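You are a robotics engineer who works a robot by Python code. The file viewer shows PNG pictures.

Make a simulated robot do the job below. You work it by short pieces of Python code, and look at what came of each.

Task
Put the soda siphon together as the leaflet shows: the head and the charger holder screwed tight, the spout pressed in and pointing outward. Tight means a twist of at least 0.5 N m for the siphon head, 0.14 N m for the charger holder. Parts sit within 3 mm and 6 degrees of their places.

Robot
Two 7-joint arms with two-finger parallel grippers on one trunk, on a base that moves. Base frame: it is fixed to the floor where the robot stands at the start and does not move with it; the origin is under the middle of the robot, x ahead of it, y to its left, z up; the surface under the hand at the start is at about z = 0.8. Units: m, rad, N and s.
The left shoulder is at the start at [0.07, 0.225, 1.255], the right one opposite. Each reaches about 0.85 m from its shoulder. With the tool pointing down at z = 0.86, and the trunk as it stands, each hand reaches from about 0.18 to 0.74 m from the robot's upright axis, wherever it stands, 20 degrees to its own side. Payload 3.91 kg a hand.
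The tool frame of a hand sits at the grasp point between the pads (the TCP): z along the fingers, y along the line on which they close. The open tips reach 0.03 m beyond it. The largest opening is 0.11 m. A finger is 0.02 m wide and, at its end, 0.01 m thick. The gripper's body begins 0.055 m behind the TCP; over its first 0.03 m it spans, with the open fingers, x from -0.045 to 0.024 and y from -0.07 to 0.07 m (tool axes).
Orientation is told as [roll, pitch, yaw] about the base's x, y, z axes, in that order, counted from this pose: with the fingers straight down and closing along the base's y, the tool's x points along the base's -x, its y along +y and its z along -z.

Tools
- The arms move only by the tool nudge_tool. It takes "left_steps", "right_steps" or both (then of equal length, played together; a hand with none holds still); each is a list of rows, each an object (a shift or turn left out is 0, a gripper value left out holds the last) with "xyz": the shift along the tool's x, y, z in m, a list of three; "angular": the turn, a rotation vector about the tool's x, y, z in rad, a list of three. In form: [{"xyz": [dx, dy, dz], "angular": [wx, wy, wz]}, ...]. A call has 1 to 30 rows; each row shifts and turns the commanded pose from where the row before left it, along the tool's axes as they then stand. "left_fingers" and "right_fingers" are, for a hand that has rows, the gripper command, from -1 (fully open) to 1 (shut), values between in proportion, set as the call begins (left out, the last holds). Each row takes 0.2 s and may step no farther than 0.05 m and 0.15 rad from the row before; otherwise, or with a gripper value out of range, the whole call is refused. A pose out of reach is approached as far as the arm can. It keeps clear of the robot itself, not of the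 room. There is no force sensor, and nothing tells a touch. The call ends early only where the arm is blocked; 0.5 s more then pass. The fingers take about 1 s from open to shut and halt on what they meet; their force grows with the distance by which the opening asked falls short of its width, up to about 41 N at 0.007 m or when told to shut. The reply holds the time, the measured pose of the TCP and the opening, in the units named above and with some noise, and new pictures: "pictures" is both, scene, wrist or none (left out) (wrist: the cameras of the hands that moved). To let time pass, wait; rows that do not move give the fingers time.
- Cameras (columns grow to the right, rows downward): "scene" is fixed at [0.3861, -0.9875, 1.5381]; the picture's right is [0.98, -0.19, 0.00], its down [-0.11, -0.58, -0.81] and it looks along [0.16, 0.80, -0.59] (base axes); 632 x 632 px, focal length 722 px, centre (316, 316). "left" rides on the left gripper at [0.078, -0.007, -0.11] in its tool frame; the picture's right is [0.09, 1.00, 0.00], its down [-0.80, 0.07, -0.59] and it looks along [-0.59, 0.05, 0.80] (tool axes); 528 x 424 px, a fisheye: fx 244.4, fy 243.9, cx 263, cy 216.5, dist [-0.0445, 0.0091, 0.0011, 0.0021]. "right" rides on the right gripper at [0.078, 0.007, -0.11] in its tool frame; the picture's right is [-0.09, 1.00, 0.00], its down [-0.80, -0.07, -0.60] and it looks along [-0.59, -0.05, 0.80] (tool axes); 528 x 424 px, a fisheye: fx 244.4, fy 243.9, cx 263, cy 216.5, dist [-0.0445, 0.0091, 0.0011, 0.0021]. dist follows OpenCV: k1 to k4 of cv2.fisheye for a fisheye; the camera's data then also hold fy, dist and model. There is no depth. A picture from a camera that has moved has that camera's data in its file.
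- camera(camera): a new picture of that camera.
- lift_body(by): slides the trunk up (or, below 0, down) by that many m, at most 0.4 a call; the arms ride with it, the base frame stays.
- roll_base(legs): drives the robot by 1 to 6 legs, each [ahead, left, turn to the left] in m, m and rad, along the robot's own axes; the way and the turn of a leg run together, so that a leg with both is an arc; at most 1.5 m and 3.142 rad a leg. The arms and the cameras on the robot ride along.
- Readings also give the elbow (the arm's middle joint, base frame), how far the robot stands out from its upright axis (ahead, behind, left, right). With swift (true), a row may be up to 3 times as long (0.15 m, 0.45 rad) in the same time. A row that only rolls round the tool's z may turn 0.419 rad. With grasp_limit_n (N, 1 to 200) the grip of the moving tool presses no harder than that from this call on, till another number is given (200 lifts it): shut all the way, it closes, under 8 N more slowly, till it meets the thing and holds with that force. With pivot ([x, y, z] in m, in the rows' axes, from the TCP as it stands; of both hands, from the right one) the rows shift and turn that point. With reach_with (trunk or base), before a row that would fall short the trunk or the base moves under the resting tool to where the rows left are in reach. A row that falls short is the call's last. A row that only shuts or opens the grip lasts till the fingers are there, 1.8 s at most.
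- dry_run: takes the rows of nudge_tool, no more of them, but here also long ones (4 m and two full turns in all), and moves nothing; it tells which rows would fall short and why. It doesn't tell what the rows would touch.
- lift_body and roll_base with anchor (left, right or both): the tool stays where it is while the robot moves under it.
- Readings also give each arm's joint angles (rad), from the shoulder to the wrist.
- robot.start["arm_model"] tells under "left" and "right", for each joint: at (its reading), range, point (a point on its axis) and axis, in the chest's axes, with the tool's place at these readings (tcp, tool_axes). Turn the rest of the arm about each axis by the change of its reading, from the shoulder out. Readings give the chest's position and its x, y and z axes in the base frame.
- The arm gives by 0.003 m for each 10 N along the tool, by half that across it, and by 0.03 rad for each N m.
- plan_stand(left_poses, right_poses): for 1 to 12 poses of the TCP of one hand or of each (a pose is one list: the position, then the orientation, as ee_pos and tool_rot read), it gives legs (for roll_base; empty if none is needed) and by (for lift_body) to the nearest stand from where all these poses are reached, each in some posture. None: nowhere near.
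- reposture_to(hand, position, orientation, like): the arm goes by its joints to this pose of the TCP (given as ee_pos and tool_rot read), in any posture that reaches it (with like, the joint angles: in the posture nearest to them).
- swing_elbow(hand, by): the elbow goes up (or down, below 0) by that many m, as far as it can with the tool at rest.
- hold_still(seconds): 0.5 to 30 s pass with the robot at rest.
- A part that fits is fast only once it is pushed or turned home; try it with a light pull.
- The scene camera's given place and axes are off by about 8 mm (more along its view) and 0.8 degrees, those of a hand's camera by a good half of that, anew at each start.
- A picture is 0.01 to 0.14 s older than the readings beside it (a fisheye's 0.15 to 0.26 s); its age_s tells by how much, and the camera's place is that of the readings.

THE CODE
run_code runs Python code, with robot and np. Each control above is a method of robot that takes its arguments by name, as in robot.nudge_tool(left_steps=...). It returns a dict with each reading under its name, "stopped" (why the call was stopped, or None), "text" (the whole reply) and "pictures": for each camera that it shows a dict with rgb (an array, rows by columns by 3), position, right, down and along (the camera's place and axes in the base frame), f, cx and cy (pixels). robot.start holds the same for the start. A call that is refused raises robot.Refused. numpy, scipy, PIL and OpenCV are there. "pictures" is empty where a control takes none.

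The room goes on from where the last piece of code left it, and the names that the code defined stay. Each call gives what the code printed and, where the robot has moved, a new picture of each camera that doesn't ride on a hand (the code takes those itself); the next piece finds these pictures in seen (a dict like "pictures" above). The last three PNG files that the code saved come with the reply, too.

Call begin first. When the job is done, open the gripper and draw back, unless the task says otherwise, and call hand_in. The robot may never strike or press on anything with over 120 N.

Request:
begin()

```text
The code runs in /workdir/runs/start0.
time_s: 0.0
left_ee_pos: [0.5117, 0.012, 1.1432]
left_tool_rot: [0.003, 0.001, 0.001]
left_finger_gap: 0.1101
left_joint angles: [2.143, 0.133, -1.899, 1.365, -1.461, 0.6, 2.742]
left_elbow: [0.3236, 0.2477, 1.4126]
right_ee_pos: [0.4253, -0.4257, 1.1654]
right_tool_rot: [0.002, 0.002, 0.002]
right_finger_gap: 0.1099
right_joint angles: [-0.211, 2.227, 0.286, 1.765, -1.447, 0.627, 1.972]
right_elbow: [0.13, -0.4602, 1.4352]
trunk travel left (down, up): [-0.75, 0.19]
robot x, y, heading: [0.0015, 0.0013, 0.002]
stands out: [0.562, 0.265, 0.316, 0.539]
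chest position: [0.0048, -0.0018, 1.2548]
chest axes: [[1.0, 0.0, -0.0039], [0.0, 1.0, 0.0018], [0.0039, -0.0018, 1.0]]
at 0 s; pictures: scene
```

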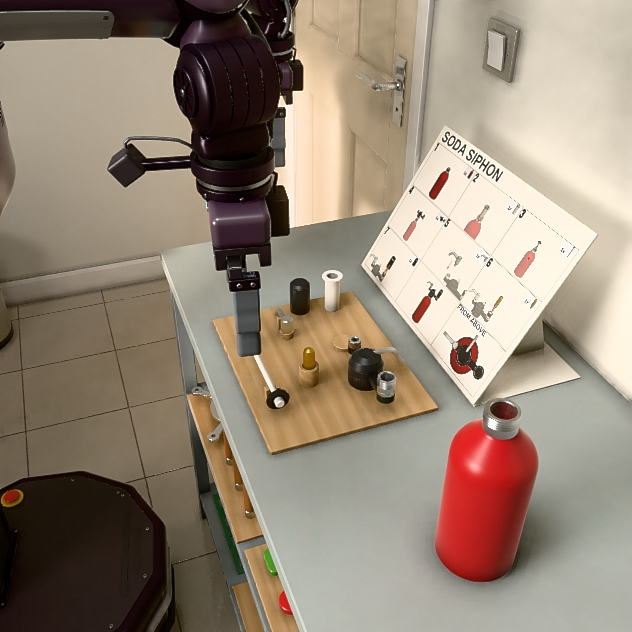

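```python
from PIL import Image
import cv2, json
def save(p,name,scale=1,crop=None):
    im=Image.fromarray(p['rgb'] if isinstance(p,dict) else p)
    if crop: im=im.crop(crop)
    if scale!=1: im=im.resize((int(im.width*scale),int(im.height*scale)),Image.LANCZOS)
    im.save(name)
print(robot.start.keys())
print(robot.start['arm_model'])
L=robot.camera(camera='left'); R=robot.camera(camera='right'); S=robot.camera(camera='scene')
print(L['text'])
print({k:v for k,v in L['pictures']['left'].items() if k!='rgb'})
save(L['pictures']['left'],'l.png',2);save(R['pictures']['right'],'r.png',2)
save(S['pictures']['scene'],'s.png',4,(350,110,610,420))
```

```text
dict_keys(['stopped', 'text', 'time_s', 'left_ee_pos', 'left_tool_rot', 'left_finger_gap', 'left_joint angles', 'left_elbow', 'right_ee_pos', 'right_tool_rot', 'right_finger_gap', 'right_joint angles', 'right_elbow', 'trunk travel left (down, up)', 'robot x, y, heading', 'stands out', 'chest position', 'chest axes', 'pictures', 'arm_model'])
{'left': {'at': [2.14361, 0.13352, -1.89944, 1.36555, -1.46049, 0.60092, 2.74139], 'range': [[-1.15192, 2.96706], [-0.40143, 2.56563], [-2.56563, 2.56563], [0.03491, 2.51327], [-1.46608, 1.46608], [-2.00713, 2.00713], [-3.00197, 3.00197]], 'point': [[0.065, 0.1572, 0.0002], [0.065, 0.2272, 0.0], [0.1398, 0.2393, 0.0487], [0.3199, 0.2487, 0.1581], [0.4618, 0.0011, 0.145], [0.5013, 0.0174, 0.0834], [0.5017, 0.0173, 0.0284]], 'axis': [[0.0, -1.0, 0.0018], [-0.5453, 0.0015, 0.8383], [-0.8308, -0.134, -0.5402], [0.4801, 0.3184, -0.8174], [-0.756, -0.3225, -0.5696], [-0.3894, 0.9211, -0.0046], [-0.0066, 0.0023, 1.0]], 'slides': [False, False, False, False, False, False, False], 'tcp': [0.5026, 0.017, -0.1066], 'tool_axes': [[-1.0, 0.0003, -0.0066], [0.0003, 1.0, -0.0023], [0.0066, -0.0023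, -1.0]]}, 'right': {'at': [-0.21171, 2.22634, 0.28623, 1.76453, -1.44653, 0.62657, 1.97292], 'range': [[-1.15192, 2.96706], [-0.40143, 2.56563], [-2.56563, 2.56563], [0.03491, 2.51327], [-1.46608, 1.46608], [-2.00713, 2.00713], [-3.00197, 3.00197]], 'point': [[0.065, -0.1528, 0.0007], [0.065, -0.2228, 0.0009], [0.0764, -0.294, 0.0547], [0.1225, -0.4568, 0.1806], [0.3973, -0.3801, 0.1654], [0.4149, -0.4207, 0.1049], [0.4153, -0.4209, 0.0499]], 'axis': [[0.0, -1.0, 0.0018], [-0.9785, 0.0004, 0.2063], [0.1257, -0.7917, 0.5978], [-0.1194, 0.5862, 0.8013], [0.3131, -0.7437, 0.5907], [0.9202, 0.3915, 0.0053], [0.0069, -0.0029, -1.0]], 'slides': [False, False, False, False, False, False, False], 'tcp': [0.4162, -0.4213, -0.0851], 'tool_axes': [[-1.0, -0.0002, -0.0069], [-0.0002, 1.0, -0.0029], [0.0069, -0.0029, -1.0]]}}
taken
{'position': array([0.4354, 0.007 , 1.2537]), 'right': array([-8.710e-02,  9.962e-01,  9.000e-04]), 'down': array([0.8018, 0.0696, 0.5935]), 'along': array([ 0.5912,  0.0524, -0.8048]), 'f': 244.4, 'cx': 263.0, 'cy': 216.5, 'fy': 243.9, 'dist': array([-0.0445,  0.0091,  0.0011,  0.0021]), 'model': 'fisheye', 'age_s': 0.237}
at 0 s; pictures: l.png, r.png, s.png
```

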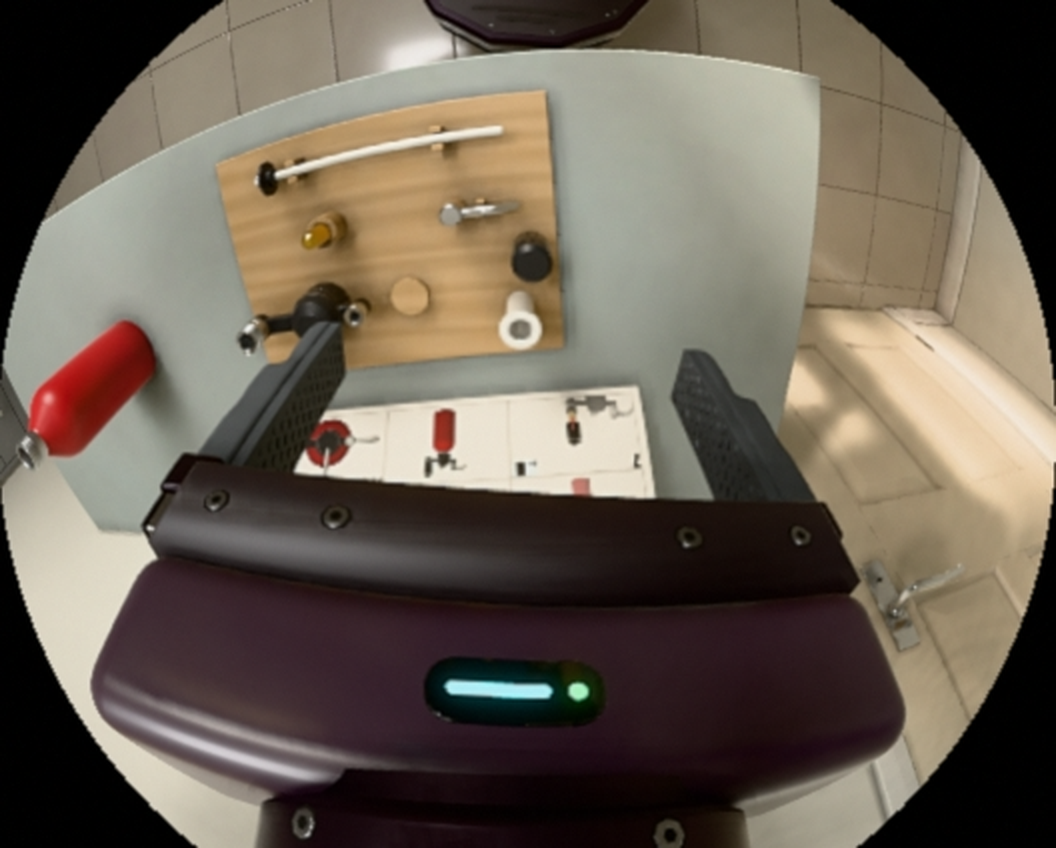

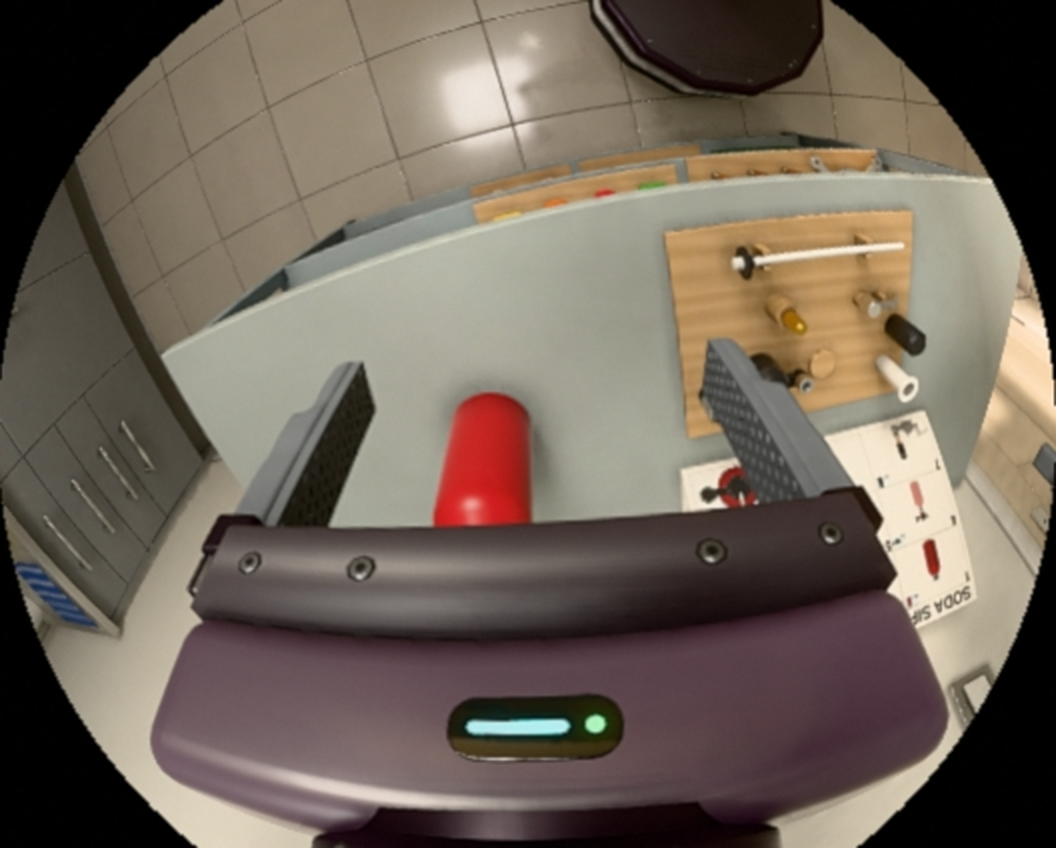

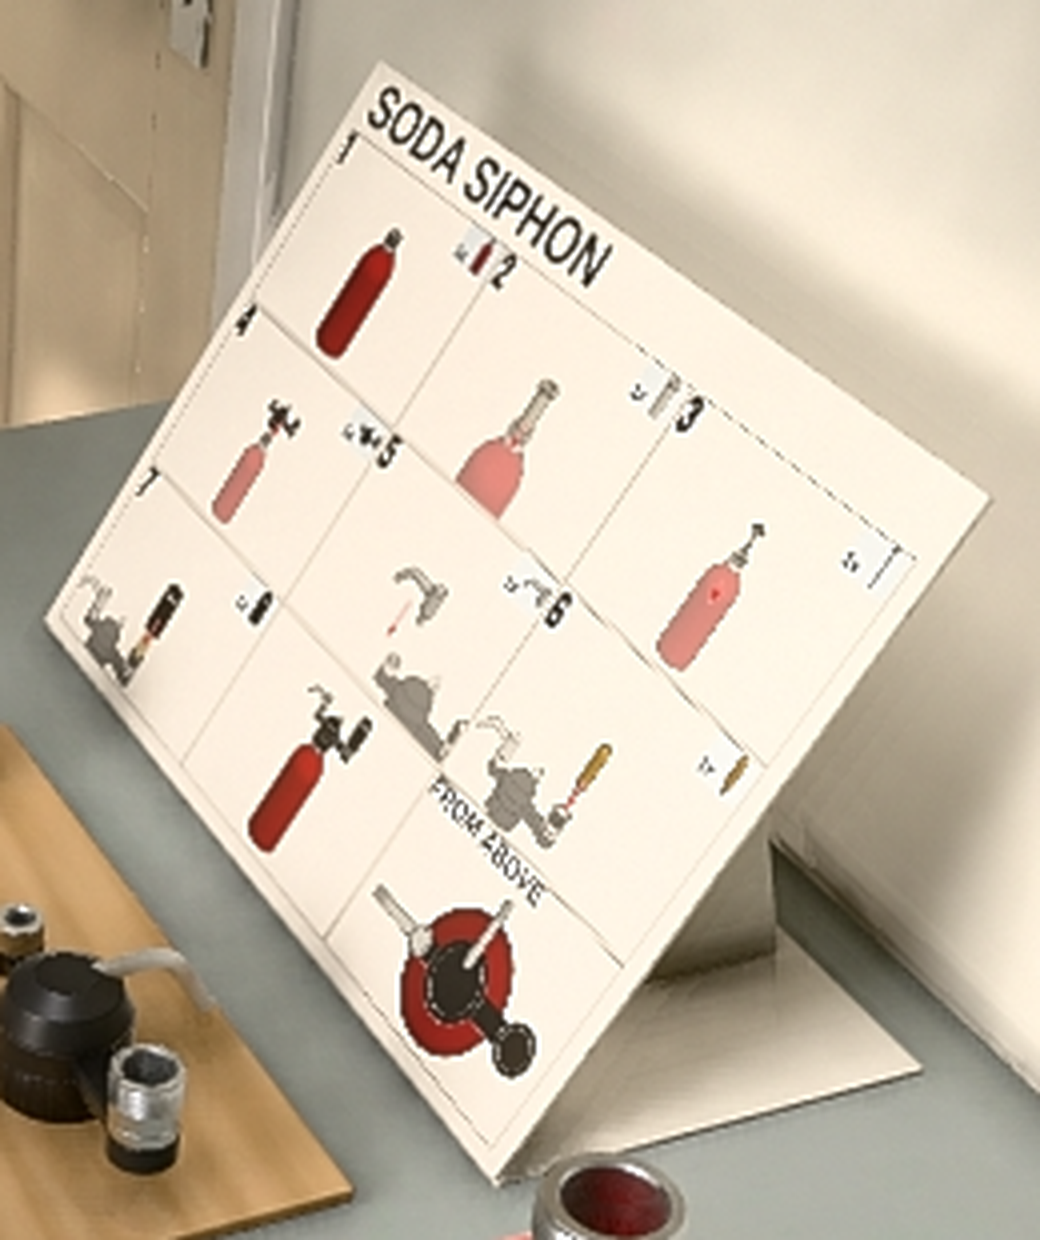

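```python
from scipy.spatial.transform import Rotation as Rot
np.set_printoptions(precision=4,suppress=True,linewidth=150)
R0=np.diag([-1.,1,-1])
def rpy2R(r): return Rot.from_euler('xyz',r).as_matrix()@R0
def R2rpy(R): return Rot.from_matrix(R@R0.T).as_euler('xyz')
def ray(p,u,v):
    if p.get('model')=='fisheye':
        x=(u-p['cx'])/p['f']; y=(v-p['cy'])/p['fy']; td=np.hypot(x,y); k=p['dist']; t=td
        for _ in range(20):
            f=t*(1+k[0]*t**2+k[1]*t**4+k[2]*t**6+k[3]*t**8)-td
            df=1+3*k[0]*t**2+5*k[1]*t**4+7*k[2]*t**6+9*k[3]*t**8
            t-=f/df
        s=np.sin(t)/max(td,1e-9); d=np.array([x*s,y*s,np.cos(t)])
    else:
        d=np.array([(u-p['cx'])/p['f'],(v-p['cy'])/p['f'],1.])
    d=d[0]*np.array(p['right'])+d[1]*np.array(p['down'])+d[2]*np.array(p['along'])
    return np.array(p['position']),d/np.linalg.norm(d)
def proj(p,X):
    X=np.atleast_2d(X)-p['position']
    x=X@p['right'];y=X@p['down'];z=X@p['along']
    if p.get('model')=='fisheye':
        r=np.hypot(x,y); t=np.arctan2(r,z);k=p['dist']
        td=t*(1+k[0]*t**2+k[1]*t**4+k[2]*t**6+k[3]*t**8)
        s=td/np.maximum(r,1e-12)
        return np.stack([p['cx']+p['f']*x*s,p['cy']+p['fy']*y*s],-1)
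    return np.stack([p['cx']+p['f']*x/z,p['cy']+p['f']*y/z],-1)
def onz(p,u,v,z):
    o,d=ray(p,u,v); return o+d*(z-o[2])/d[2]
def tri(obs):
    A=np.zeros((3,3));b=np.zeros(3)
    rs=[ray(*o) for o in obs]
    for o,d in rs:
        M=np.eye(3)-np.outer(d,d);A+=M;b+=M@o
    X=np.linalg.solve(A,b)
    return X,[round(float(np.linalg.norm(np.cross(X-o,d))),4) for o,d in rs]
l0=L['pictures']['left'];r0=R['pictures']['right'];s0=S['pictures']['scene']
print('board corners')
print(tri([(l0,217/2,163/2),(r0,665/2,232/2),(s0,271,451)]))
print(tri([(l0,546/2,91/2),(r0,912/2,211/2),(s0,213,319)]))
print('white top',tri([(l0,520/2,328/2),(r0,905/2,388/2),(s0,332,275)]))
print('black top',tri([(l0,532/2,262/2),(r0,915/2,343/2),(s0,299,282)]))
print('charger top',tri([(l0,311/2,240/2),(r0,800/2,327/2),(s0,309,348)]))
print('bottle top',tri([(l0,27/2,452/2),(s0,503,409)]))
print('leaflet bl',tri([(l0,638/2,386/2),(r0,923/2,411/2),(s0,362,266)]))
print('leaflet br',tri([(r0,681/2,468/2),(s0,474,405)]))
print('leaflet tl',tri([(r0,975/2,600/2),(s0,445,125)]))
save(s0,'s.png',4,(200,250,450,460))
```

```text
board corners
(array([ 0.4562, -0.2971,  0.8141]), [0.0037, 0.0039, 0.0034])
(array([0.4028, 0.0212, 0.817 ]), [0.004, 0.0044, 0.0038])
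white top (array([0.6078, 0.0167, 0.8799]), [0.0053, 0.0041, 0.0018])
black top (array([0.5516, 0.0216, 0.87  ]), [0.0053, 0.0038, 0.0022])
charger top (array([ 0.5338, -0.1641,  0.8754]), [0.004, 0.0026, 0.0025])
bottle top (array([ 0.6733, -0.4953,  1.0298]), [0.003, 0.003])
leaflet bl (array([0.696 , 0.1524, 0.8084]), [0.0061, 0.008, 0.0046])
leaflet br (array([ 0.7713, -0.2513,  0.8003]), [0.0025, 0.0025])
leaflet tl (array([0.8383, 0.1631, 1.0743]), [0.0049, 0.0049])
at 0 s; pictures: s.png
```

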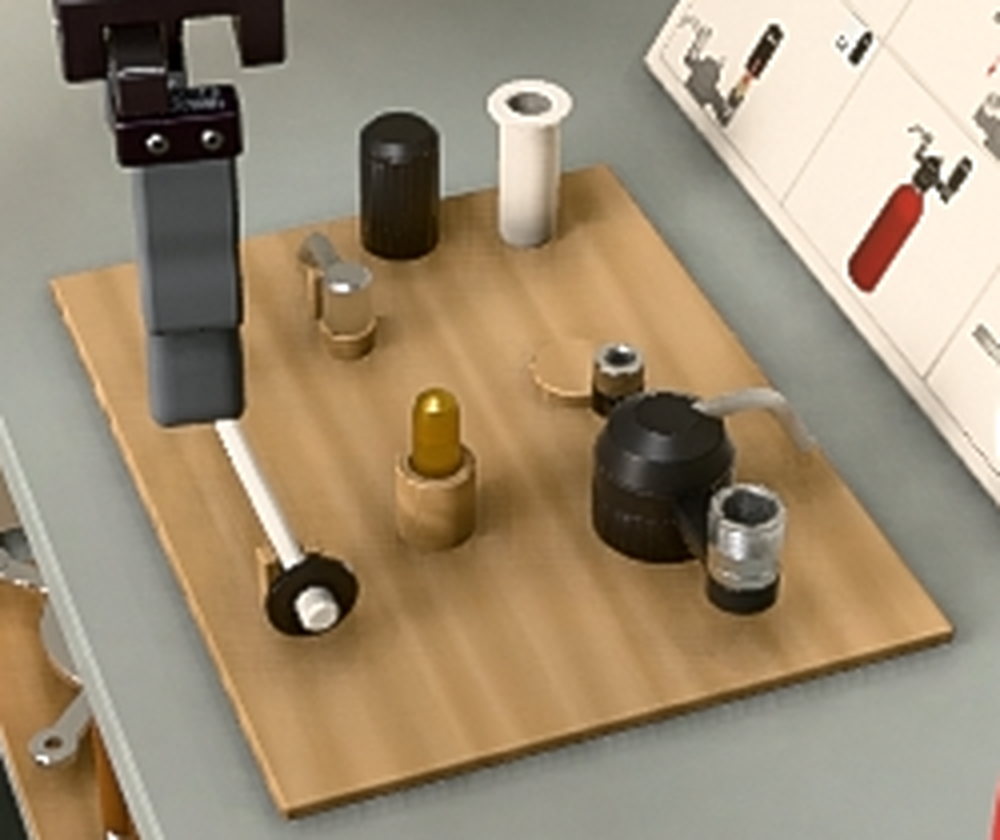

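```python
last=dict(robot.start)
def upd(r):
    global last
    if 'left_ee_pos' in r: last=r
    return r
def pose(h): return np.array(last[h+'_ee_pos'],float),rpy2R(last[h+'_tool_rot'])
def rows_between(p0,Ra,p1,Rb,v=0.03,w=0.12,nmin=1):
    rv=Rot.from_matrix(Ra.T@Rb).as_rotvec()
    n=max(nmin,int(np.ceil(np.linalg.norm(p1-p0)/v-1e-9)),int(np.ceil(np.linalg.norm(rv)/w-1e-9)))
    rows=[];Rc=Ra.copy();dR=Rot.from_rotvec(rv/n).as_matrix()
    for i in range(n):
        rows.append({'xyz':(Rc.T@(p1-p0)/n).tolist(),'angular':(rv/n).tolist()});Rc=Rc@dR
    return rows
def stat(h):
    print(h,'pos',np.array(last[h+'_ee_pos']),'rot',np.array(last[h+'_tool_rot']),'gap',last[h+'_finger_gap'],'q',np.array(last[h+'_joint angles']),'t',last['time_s'])
def send(h,rows,**kw):
    r=None
    for i in range(0,len(rows),30):
        r=upd(robot.nudge_tool(**{h+'_steps':rows[i:i+30]},**kw))
        if r['stopped']: print('STOPPED',r['stopped']); print(r['text']); break
    return r
def goto(h,p,R=None,v=0.03,w=0.12,quiet=False,**kw):
    p0,Ra=pose(h)
    if R is None: R=Ra
    r=send(h,rows_between(p0,Ra,np.array(p,float),R,v,w),**kw)
    if not quiet:
        stat(h); p1,R1=pose(h); print('  err',p1-p,Rot.from_matrix(R1@R.T).as_rotvec())
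    return r
def dry(h,p,R):
    p0,Ra=pose(h)
    rows=rows_between(p0,Ra,np.array(p,float),R,0.1,0.3)
    r=robot.dry_run(**{h+'_steps':rows}); print(r['text']); return r
def cam(c): return robot.camera(camera=c)['pictures'][c]
def unfish(p,look,f=700,size=(1000,1000),up=(0,0,1)):
    # virtual pinhole view toward world point
    a=np.array(look,float)-p['position'];a/=np.linalg.norm(a)
    r=np.cross(a,up);r/=np.linalg.norm(r);d=np.cross(a,r)
    W,H=size;u,v=np.meshgrid(np.arange(W),np.arange(H))
    D=a+((u-W/2)/f)[...,None]*r+((v-H/2)/f)[...,None]*d
    uv=proj(p,D.reshape(-1,3)+p['position']).reshape(H,W,2).astype(np.float32)
    img=cv2.remap(p['rgb'],uv[...,0],uv[...,1],cv2.INTER_CUBIC)
    return dict(rgb=img,position=p['position'],right=r,down=d,along=a,f=f,cx=W/2,cy=H/2)
Rt=rpy2R([0,-0.7,0.18])
print(Rt)
dry('left',[0.69,-0.06,1.05],Rt)
```

```text
[[-0.7525 -0.179   0.6338]
 [-0.1369  0.9838  0.1153]
 [-0.6442 -0.     -0.7648]]
every row is in reach
at 0 s; pictures: scene
```

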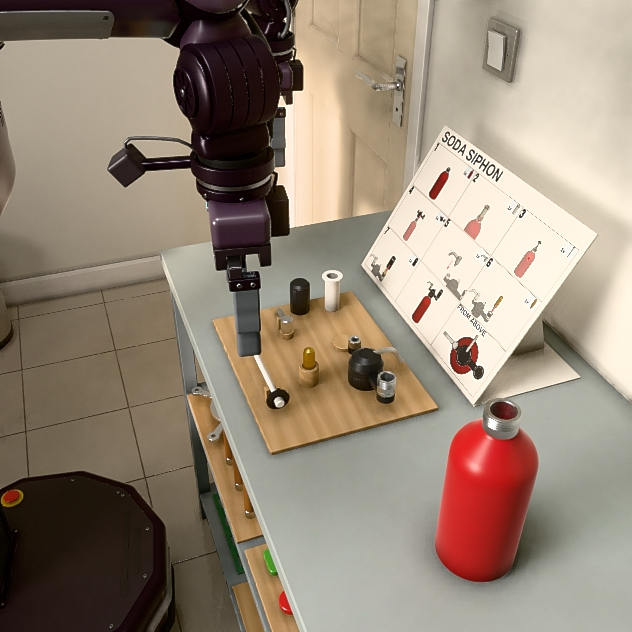

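```python
r=goto('left',[0.69,-0.06,1.05],Rt)
print(r['text'])
l1=cam('left')
save(l1,'l.png',2)
save(unfish(l1,[0.805,-0.04,0.94],f=650,size=(1300,1000)),'u.png')
```

```text
left pos [ 0.6905 -0.0574  1.0499] rot [-0.008 -0.697  0.182] gap 0.1101 q [ 1.794 -0.213 -1.997  0.848 -1.134 -0.192  2.848] t 2.8
  err [ 0.0005  0.0026 -0.0001] [-0.0066  0.0018 -0.0031]
time_s: 2.8
left_ee_pos: [0.6905, -0.0574, 1.0499]
left_tool_rot: [-0.008, -0.697, 0.182]
left_finger_gap: 0.1101
left_joint angles: [1.794, -0.213, -1.997, 0.848, -1.134, -0.192, 2.848]
left_elbow: [0.3546, 0.1436, 1.3072]
right_ee_pos: [0.425, -0.4254, 1.1655]
right_tool_rot: [0.004, 0.002, 0.002]
right_finger_gap: 0.1099
right_joint angles: [-0.208, 2.232, 0.288, 1.763, -1.454, 0.635, 1.969]
right_elbow: [0.1269, -0.458, 1.4274]
left joints allow a turn about the tool's z of: [1.571, -2.793]
trunk travel left (down, up): [-0.75, 0.19]
robot x, y, heading: [0.0015, 0.0013, 0.002]
stands out: [0.729, 0.265, 0.288, 0.539]
chest position: [0.0058, -0.0029, 1.2514]
chest axes: [[1.0, 0.0, -0.0042], [0.0, 1.0, 0.0022], [0.0042, -0.0022, 1.0]]
at 3 s; pictures: scene, l.png, u.png
```

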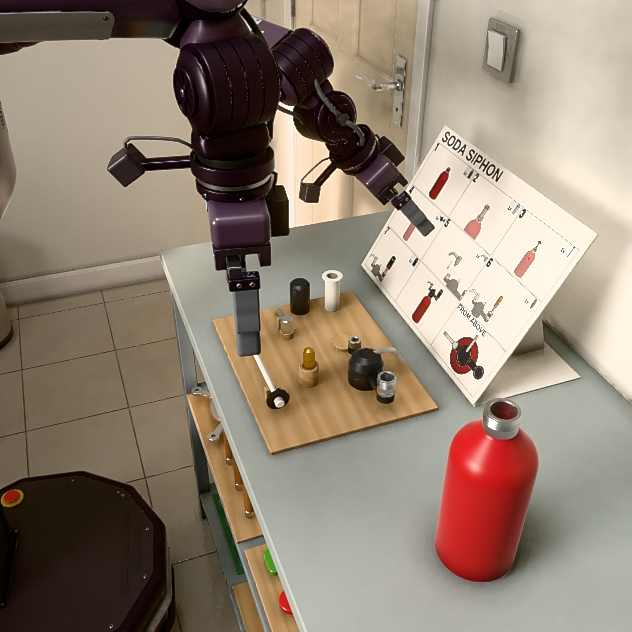

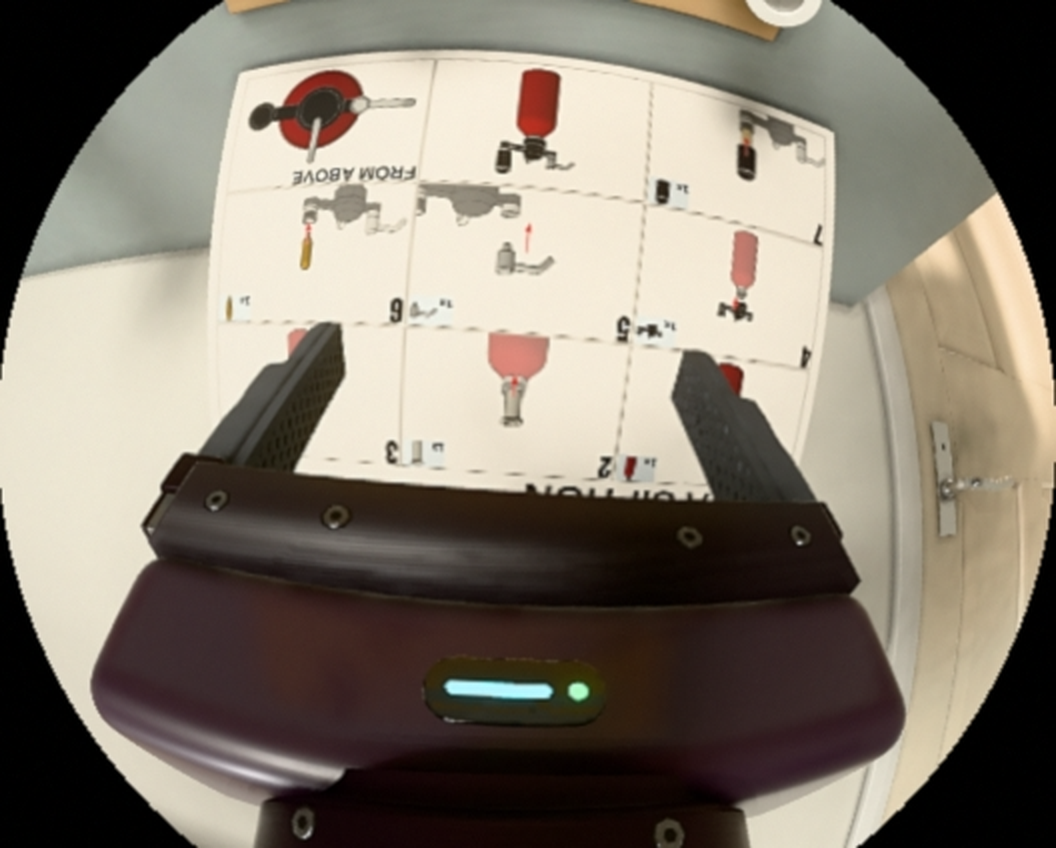

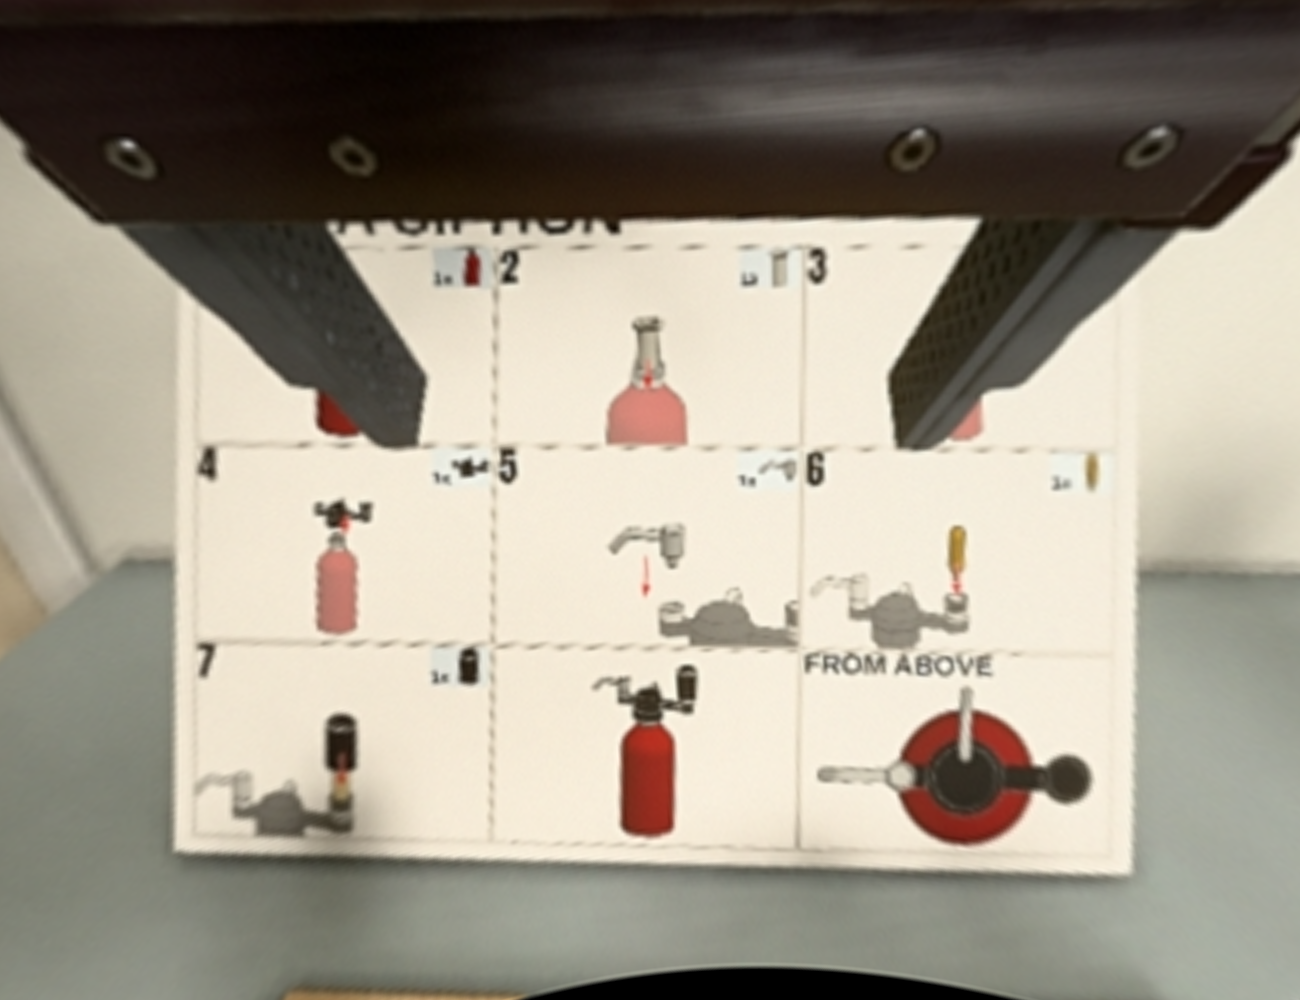

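```python
Rt2=rpy2R([0,-0.55,0.18])
goto('left',[0.74,-0.13,1.02],Rt2)
l2=cam('left')
save(unfish(l2,[0.82,-0.14,0.93],f=800,size=(1100,1100)),'u1.png')
goto('left',[0.71,0.04,1.01],Rt2)
l3=cam('left')
save(unfish(l3,[0.79,0.06,0.92],f=800,size=(1100,1100)),'u2.png')
```

```text
left pos [ 0.7176 -0.1026  1.033 ] rot [ 0.002 -0.614  0.181] gap 0.1101 q [ 1.257 -0.339 -0.759  0.525 -0.499 -1.25   1.405] t 6.7
  err [-0.0224  0.0274  0.013 ] [ 0.0131 -0.0627  0.0021]
left pos [0.7122 0.038  1.0108] rot [-0.002 -0.55   0.176] gap 0.1101 q [ 1.016 -0.012 -0.543  0.979 -0.834 -1.372  1.466] t 8.2
  err [ 0.0022 -0.002   0.0008] [-0.0017 -0.0003 -0.005 ]
at 8 s; pictures: scene, u1.png, u2.png
```

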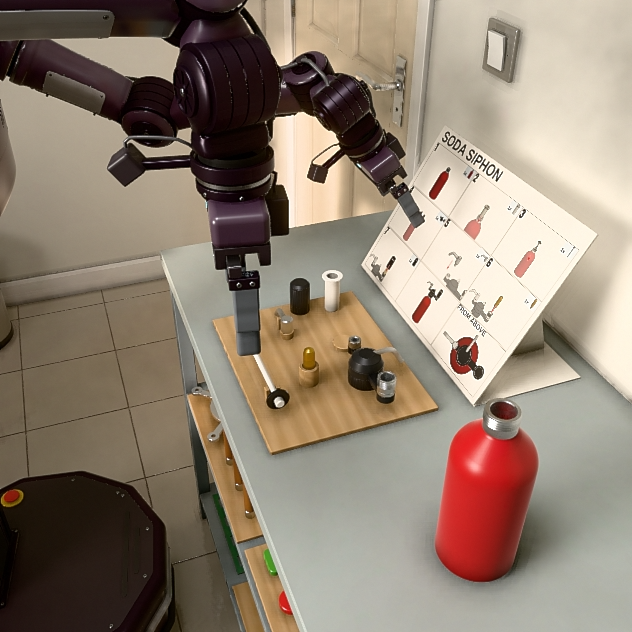

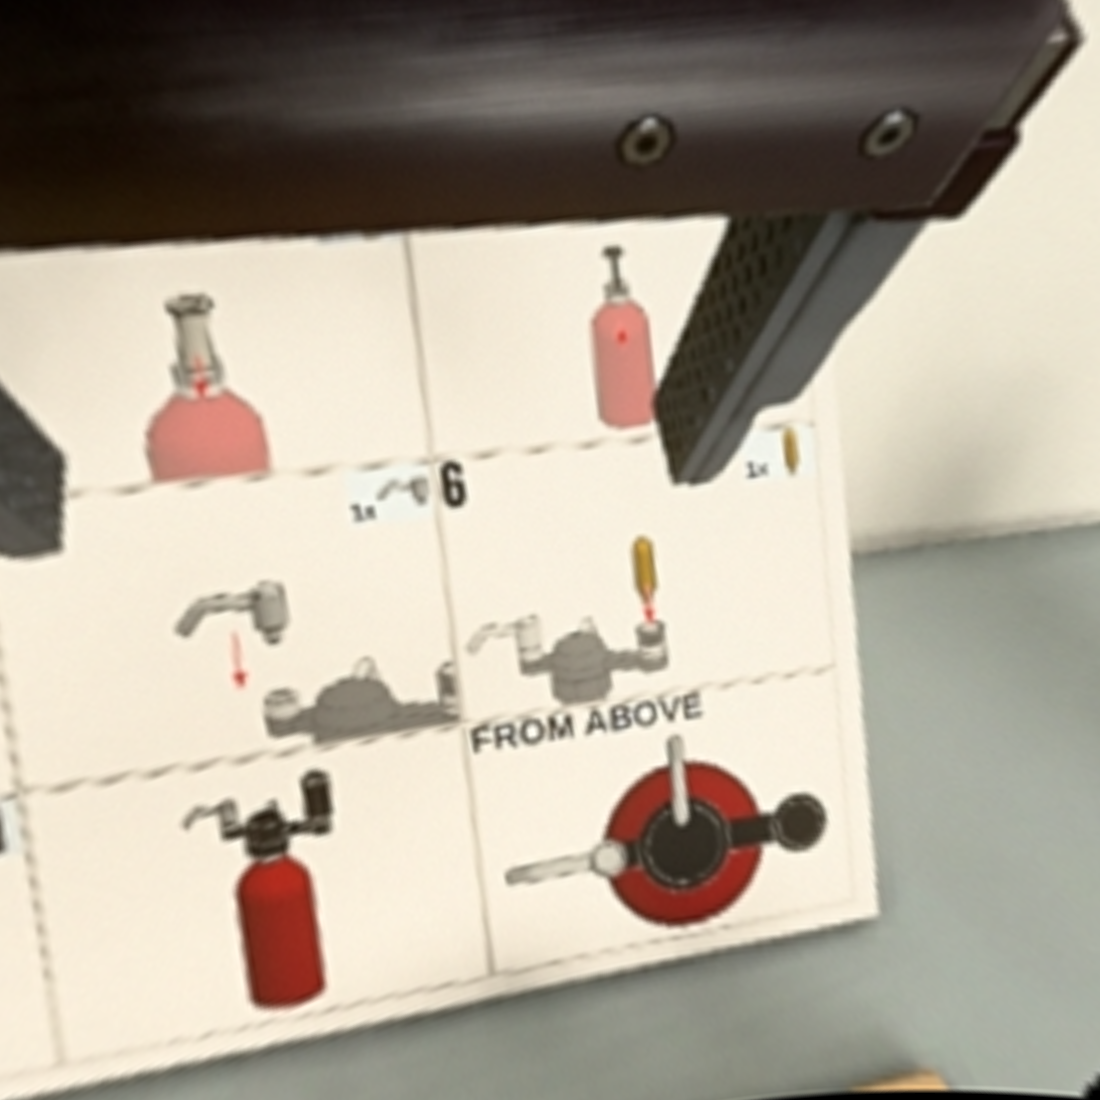

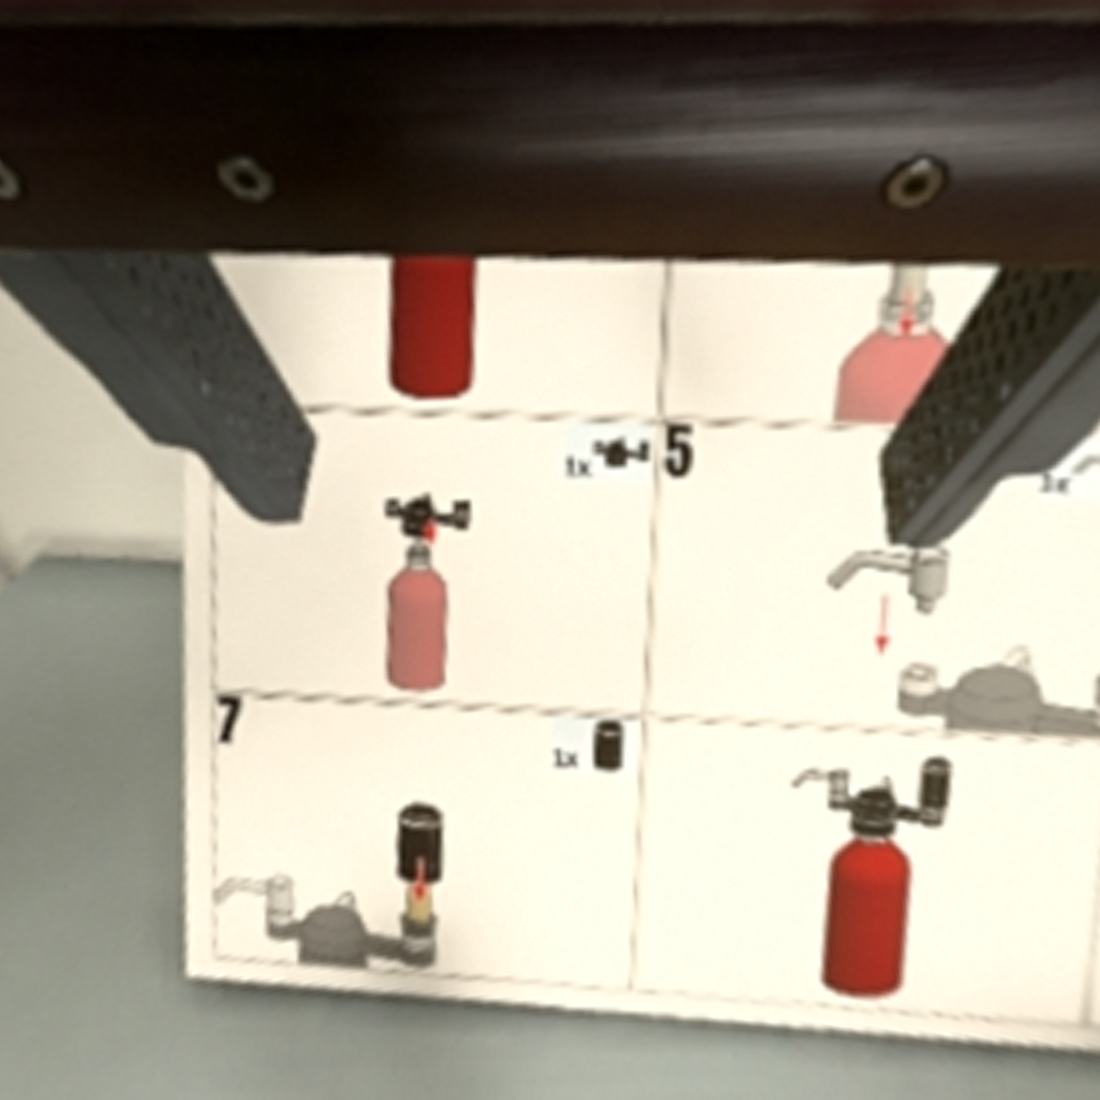

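```python
def send(h,rows,**kw):
    r=None
    for i in range(0,len(rows),30):
        r=upd(robot.nudge_tool(**{h+'_steps':rows[i:i+30]},**kw))
        extra=[l for l in r['text'].split('\n') if not any(l.startswith(k) for k in ['time_s','left_','right_','trunk','robot x','stands','chest','left joints allow','right joints allow'])]
        if extra: print('NOTE',extra)
        if r['stopped']: print('STOPPED',r['stopped']); break
    return r
AM=robot.start['arm_model']
def fk(h,q,full=False):
    m=AM[h];Rc=np.eye(3);t=np.zeros(3);pts=[];axs=[]
    for i in range(7):
        a=np.array(m['axis'][i]);a=a/np.linalg.norm(a);p=np.array(m['point'][i])
        pts.append(Rc@p+t);axs.append(Rc@a)
        Ri=Rot.from_rotvec(a*(q[i]-m['at'][i])).as_matrix()
        t=Rc@(p-Ri@p)+t;Rc=Rc@Ri
    P=Rc@np.array(m['tcp'])+t;Rt=Rc@np.array(m['tool_axes']).T
    return (P,Rt,np.array(pts),np.array(axs)) if full else (P,Rt)
def chest(): return np.array(last['chest position']),np.array(last['chest axes']).T
goto('left',[0.52,0.02,1.12],rpy2R([0,0,0]))
for h in ['left','right']:
    P,Rt_=fk(h,last[h+'_joint angles']);c,C=chest()
    print(c+C@P,last[h+'_ee_pos'],R2rpy(C@Rt_),last[h+'_tool_rot'])
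for uv in [(160,252),(305,631),(222,420),(393,211)]: print('edge',onz(s0,*uv,0.803))
print(onz(l0,820/2,76/2,0.803),onz(l0,45/2,218/2,0.803),onz(r0,164/2,354/2,0.803))
print('base front',tri([(l0,555/2,47/2),(r0,752/2,93/2)]),tri([(l0,487/2,47/2),(r0,690/2,88/2)]))
print(last['text'])
```

```text
left pos [0.5186 0.0213 1.1211] rot [0.006 0.002 0.007] gap 0.1101 q [ 2.182  0.124 -2.037  1.405 -1.311  0.656  2.803] t 13.1
  err [-0.0014  0.0013  0.0011] [0.006 0.002 0.007]
[0.5155 0.0229 1.1223] [0.5186, 0.0213, 1.1211] [ 0.0041 -0.0012  0.01  ] [0.006, 0.002, 0.007]
[ 0.4215 -0.4235  1.1657] [0.4261, -0.4252, 1.1654] [ 0.0002 -0.0029  0.0008] [0.004, 0.002, 0.002]
edge [0.3191 0.2801 0.803 ]
edge [ 0.4574 -0.5595  0.803 ]
edge [ 0.3978 -0.2167  0.803 ]
edge [0.8191 0.3589 0.803 ]
[0.3107 0.2838 0.803 ] [ 0.4641 -0.6387  0.803 ] [ 0.5215 -0.9221  0.803 ]
base front (array([0.2602, 0.0457, 0.2973]), [0.0003, 0.0003]) (array([ 0.2634, -0.0807,  0.2647]), [0.0015, 0.0015])
time_s: 13.1
left_ee_pos: [0.5186, 0.0213, 1.1211]
left_tool_rot: [0.006, 0.002, 0.007]
left_finger_gap: 0.1101
left_joint angles: [2.182, 0.124, -2.037, 1.405, -1.311, 0.656, 2.803]
left_elbow: [0.3198, 0.2421, 1.4199]
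right_ee_pos: [0.4261, -0.4252, 1.1654]
right_tool_rot: [0.004, 0.002, 0.002]
right_finger_gap: 0.1099
right_joint angles: [-0.213, 2.227, 0.286, 1.763, -1.445, 0.628, 1.972]
right_elbow: [0.1302, -0.4573, 1.4383]
left joints allow a turn about the tool's z of: [6.283, -0.175]
trunk travel left (down, up): [-0.75, 0.19]
robot x, y, heading: [0.0015, 0.0013, 0.002]
stands out: [0.57, 0.265, 0.315, 0.539]
chest position: [0.0053, -0.0024, 1.2533]
chest axes: [[1.0, 0.0, -0.004], [0.0, 1.0, 0.0018], [0.004, -0.0018, 1.0]]
at 13 s; pictures: scene
```

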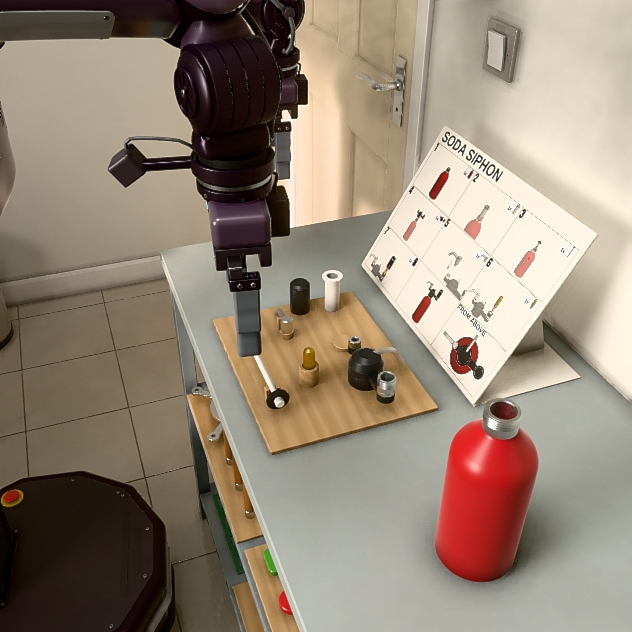

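```python
from scipy.optimize import least_squares
def lim(h): return np.array(AM[h]['range'])
def ik(h,P,Rt,q0,wm=0.02,iters=60):
    # P,Rt in chest frame ; damped LS with null-space centering
    lo,hi=lim(h).T;q=np.clip(np.array(q0,float),lo,hi);mid=(lo+hi)/2;half=(hi-lo)/2
    for it in range(iters):
        p,R_,pts,axs=fk(h,q,True)
        e=np.r_[P-p,0.3*Rot.from_matrix(Rt@R_.T).as_rotvec()]
        J=np.vstack([np.cross(axs,p-pts).T,0.3*axs.T])
        Jp=J.T@np.linalg.inv(J@J.T+1e-4*np.eye(6))
        s=(q-mid)/half; g=-s**5; g[6]=0
        dq=Jp@e+(np.eye(7)-Jp@J)@g*(0.3 if it<iters-10 else 0)
        m=np.abs(dq).max()
        if m>0.4: dq*=0.4/m
        q=np.clip(q+dq,lo,hi)
    p,R_=fk(h,q)
    err=np.linalg.norm(P-p)+0.3*np.linalg.norm(Rot.from_matrix(Rt@R_.T).as_rotvec())
    return q,err,np.minimum(q-lo,hi-q)[:6].min()
rng=np.random.default_rng(0)
def best(h,Pw,Rw,c,C,n=6,allsol=False):
    P=C.T@(np.array(Pw)-c);Rt=C.T@Rw;lo,hi=lim(h).T;out=[]
    for i in range(n):
        q0=last[h+'_joint angles'] if i==0 else lo+(hi-lo)*(0.15+0.7*rng.random(7))
        q,e,m=ik(h,P,Rt,q0,iters=40)
        if e<0.002: out.append((m,q))
    out.sort(key=lambda x:-x[0])
    if allsol: return out
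    return (round(out[0][0],2),out[0][1].round(2)) if out else None
TH=0.163;U=np.array([np.cos(TH),np.sin(TH),0]);W=np.array([-np.sin(TH),np.cos(TH),0]);Z=np.array([0,0,1.])
def Rz(a): return Rot.from_euler('z',a).as_matrix()
def Rside(az,down=0.0,camup=True):
    z=np.array([np.cos(az)*np.cos(down),np.sin(az)*np.cos(down),-np.sin(down)])
    x=Z-z*(z@Z);x/=np.linalg.norm(x)
    if not camup:x=-x
    return np.stack([x,np.cross(z,x),z],1)
B=np.array([0.673,-0.495,1.03])
import time;t0=time.time()
for w_,zc in [(-0.52,1.255),(-0.58,1.255),(-0.52,1.35)]:
    c=U*0.035+W*w_+Z*zc;C=Rz(TH)
    print('stand',w_,zc)
    for nm,P in [('sleeve',[0.608,0.017,0.89]),('riser',[0.48,-0.24,0.86]),('neck',B+[0,0,0.04]),('high',B+[0,0,0.17]),('far',B+[0.05,-0.05,0.17])]:
        print('  L',nm,best('left',P,rpy2R([0,0,0]),c,C,4))
    for az in [0.5,1.0]:
        print('  R',az,best('right',[B[0],B[1],0.89],Rside(az,0.25),c,C,4),best('right',[B[0],B[1],0.92],Rside(az,0.25,False),c,C,4))
print(time.time()-t0)
```

```text
stand -0.52 1.255
  L sleeve (np.float64(0.21), array([ 1.53,  0.02,  1.95,  0.87,  1.25,  0.21, -2.67]))
  L riser (np.float64(0.25), array([ 1.45,  0.86, -1.88,  1.91, -1.22, -0.2 ,  2.43]))
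  L neck (np.float64(0.1), array([ 2.02, -0.3 , -2.21,  0.91, -1.2 ,  0.81,  2.63]))
  L high (np.float64(0.02), array([ 2.37, -0.39, -2.49,  0.92, -0.88,  1.3 ,  2.83]))
  L far None
  R 0.5 (np.float64(0.77), array([ 0.21,  0.62, -0.98,  1.75,  0.45, -0.33, -2.55])) (np.float64(0.7), array([ 0.62,  0.78, -1.46,  1.82,  0.63, -0.5 ,  0.85]))
  R 1.0 None (np.float64(0.82), array([ 0.08,  0.48, -0.32,  1.7 , -0.57, -0.03,  0.44]))
stand -0.58 1.255
  L sleeve (np.float64(0.19), array([ 1.47,  0.72, -1.92,  0.58, -1.27,  0.3 ,  1.33]))
  L riser (np.float64(0.24), array([ 1.4 ,  1.03, -1.81,  1.9 , -1.23, -0.21,  2.25]))
  L neck (np.float64(0.24), array([ 2.04, -0.08, -2.13,  1.12, -1.23,  0.68,  2.6 ]))
  L high (np.float64(0.19), array([ 2.36, -0.21, -2.37,  1.04, -1.16,  1.14,  2.57]))
  L far None
  R 0.5 (np.float64(0.75), array([ 0.61,  0.57, -1.52,  1.65,  0.71, -0.52, -2.36])) (np.float64(0.74), array([ 0.12,  0.37, -0.83,  1.77,  0.4 , -0.4 ,  0.32]))
  R 1.0 (np.float64(0.9), array([ 0.68,  0.74, -1.41,  1.62,  0.19, -0.  , -2.22])) (np.float64(0.62), array([ 0.05,  0.22, -0.25,  1.67, -0.64, -0.2 ,  0.25]))
stand -0.52 1.35
  L sleeve (np.float64(0.32), array([ 1.25,  0.61, -1.78,  0.54, -1.14,  0.19,  1.41]))
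  L riser (np.float64(0.36), array([ 1.09,  0.8 , -1.71,  1.67, -1.11, -0.37,  2.22]))
  L neck (np.float64(0.12), array([ 1.75, -0.28, -2.1 ,  0.82, -1.25,  0.52,  2.55]))
  L high (np.float64(0.08), array([ 2.12, -0.32, -2.27,  0.92, -1.17,  0.93,  2.65]))
  L far None
  R 0.5 (np.float64(0.91), array([ 0.25,  0.51, -1.11,  1.4 ,  0.54, -0.12, -2.47])) (np.float64(0.88), array([ 0.12,  0.48, -0.89,  1.53,  0.41, -0.14,  0.52]))
  R 1.0 (np.float64(1.09), array([ 0.59,  0.69, -1.44,  1.3 ,  0.3 ,  0.28, -2.22])) (np.float64(1.02), array([ 0.25,  0.62, -0.8 ,  1.42, -0.17,  0.23,  0.55]))
1.9439723491668701
at 13 s; pictures: none, as the robot has not moved
```

```python
def mm(x): return None if x is None else float(x[0])
for w_ in [-0.56,-0.62,-0.68]:
  for hd in [-0.05,-0.25]:
    for zc in [1.27,1.37]:
        c=U*0.03+W*w_+Z*zc;C=Rz(hd)
        o=[mm(best('left',P,rpy2R([0,0,0]),c,C,4)) for P in [[0.608,0.017,0.89],[0.48,-0.24,0.86],[0.6,-0.19,0.86],B+[0,0,0.04],B+[0,0,0.17],B+[0.05,-0.05,0.17]]]
        o2=[mm(best('right',[B[0],B[1],0.89],Rside(az,0.25),c,C,4)) for az in [0.5,1.0]]
        print(w_,hd,zc,o,o2)
```

```text
-0.56 -0.05 1.27 [0.22, 0.28, 0.27, 0.22, 0.19, None] [0.76, 0.86]
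-0.56 -0.05 1.37 [0.6, 0.51, 0.46, 0.24, 0.22, 0.2] [0.6, 0.68]
-0.56 -0.25 1.27 [0.27, 0.38, 0.32, 0.17, 0.11, 0.13] [0.46, 0.62]
-0.56 -0.25 1.37 [0.53, 0.63, 0.55, 0.21, 0.16, 0.17] [0.37, 0.39]
-0.62 -0.05 1.27 [0.22, 0.33, 0.28, 0.2, 0.15, 0.15] [0.22, 0.75]
-0.62 -0.05 1.37 [0.27, 0.58, 0.47, 0.23, 0.19, 0.19] [0.41, 0.43]
-0.62 -0.25 1.27 [0.28, 0.43, 0.39, 0.12, 0.05, 0.09] [0.4, 0.47]
-0.62 -0.25 1.37 [0.46, 0.68, 0.59, 0.19, 0.11, 0.14] [0.2, 0.25]
-0.68 -0.05 1.27 [0.35, 0.53, 0.29, 0.17, 0.1, 0.13] [0.42, 0.6]
-0.68 -0.05 1.37 [None, 0.63, 0.49, 0.21, 0.15, 0.17] [0.22, 0.39]
-0.68 -0.25 1.27 [0.46, 0.52, 0.4, 0.06, 0.03, 0.04] [0.23, 0.34]
-0.68 -0.25 1.37 [0.22, 0.76, 0.64, 0.15, 0.13, 0.1] [None, 0.04]
at 13 s; pictures: none, as the robot has not moved
```

```python
upd(robot.lift_body(by=0.11))
r=upd(robot.roll_base(legs=[[0.088,-0.563,0],[0.025,0.004,-0.08]]))
print(r['text'])
l4=cam('left');r4=cam('right')
save(l4,'l.png',2);save(r4,'r.png',2)
```

```text
time_s: 19.9
left_ee_pos: [0.6377, -0.5817, 1.2302]
left_tool_rot: [0.0, 0.008, -0.079]
left_finger_gap: 0.1101
left_joint angles: [2.189, 0.124, -2.042, 1.405, -1.304, 0.668, 2.801]
left_elbow: [0.4556, -0.3404, 1.5269]
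right_ee_pos: [0.5069, -1.0172, 1.2732]
right_tool_rot: [0.003, 0.005, -0.085]
right_finger_gap: 0.1099
right_joint angles: [-0.213, 2.231, 0.29, 1.758, -1.454, 0.634, 1.965]
right_elbow: [0.2021, -1.0238, 1.5411]
trunk travel left (down, up): [-0.857, 0.083]
robot x, y, heading: [0.1176, -0.5547, -0.089]
stands out: [0.573, 0.265, 0.315, 0.54]
chest position: [0.1238, -0.5607, 1.3624]
chest axes: [[0.9963, -0.0852, -0.006], [0.0852, 0.9964, 0.0024], [0.0057, -0.0029, 1.0]]
at 20 s; pictures: scene, l.png, r.png
```

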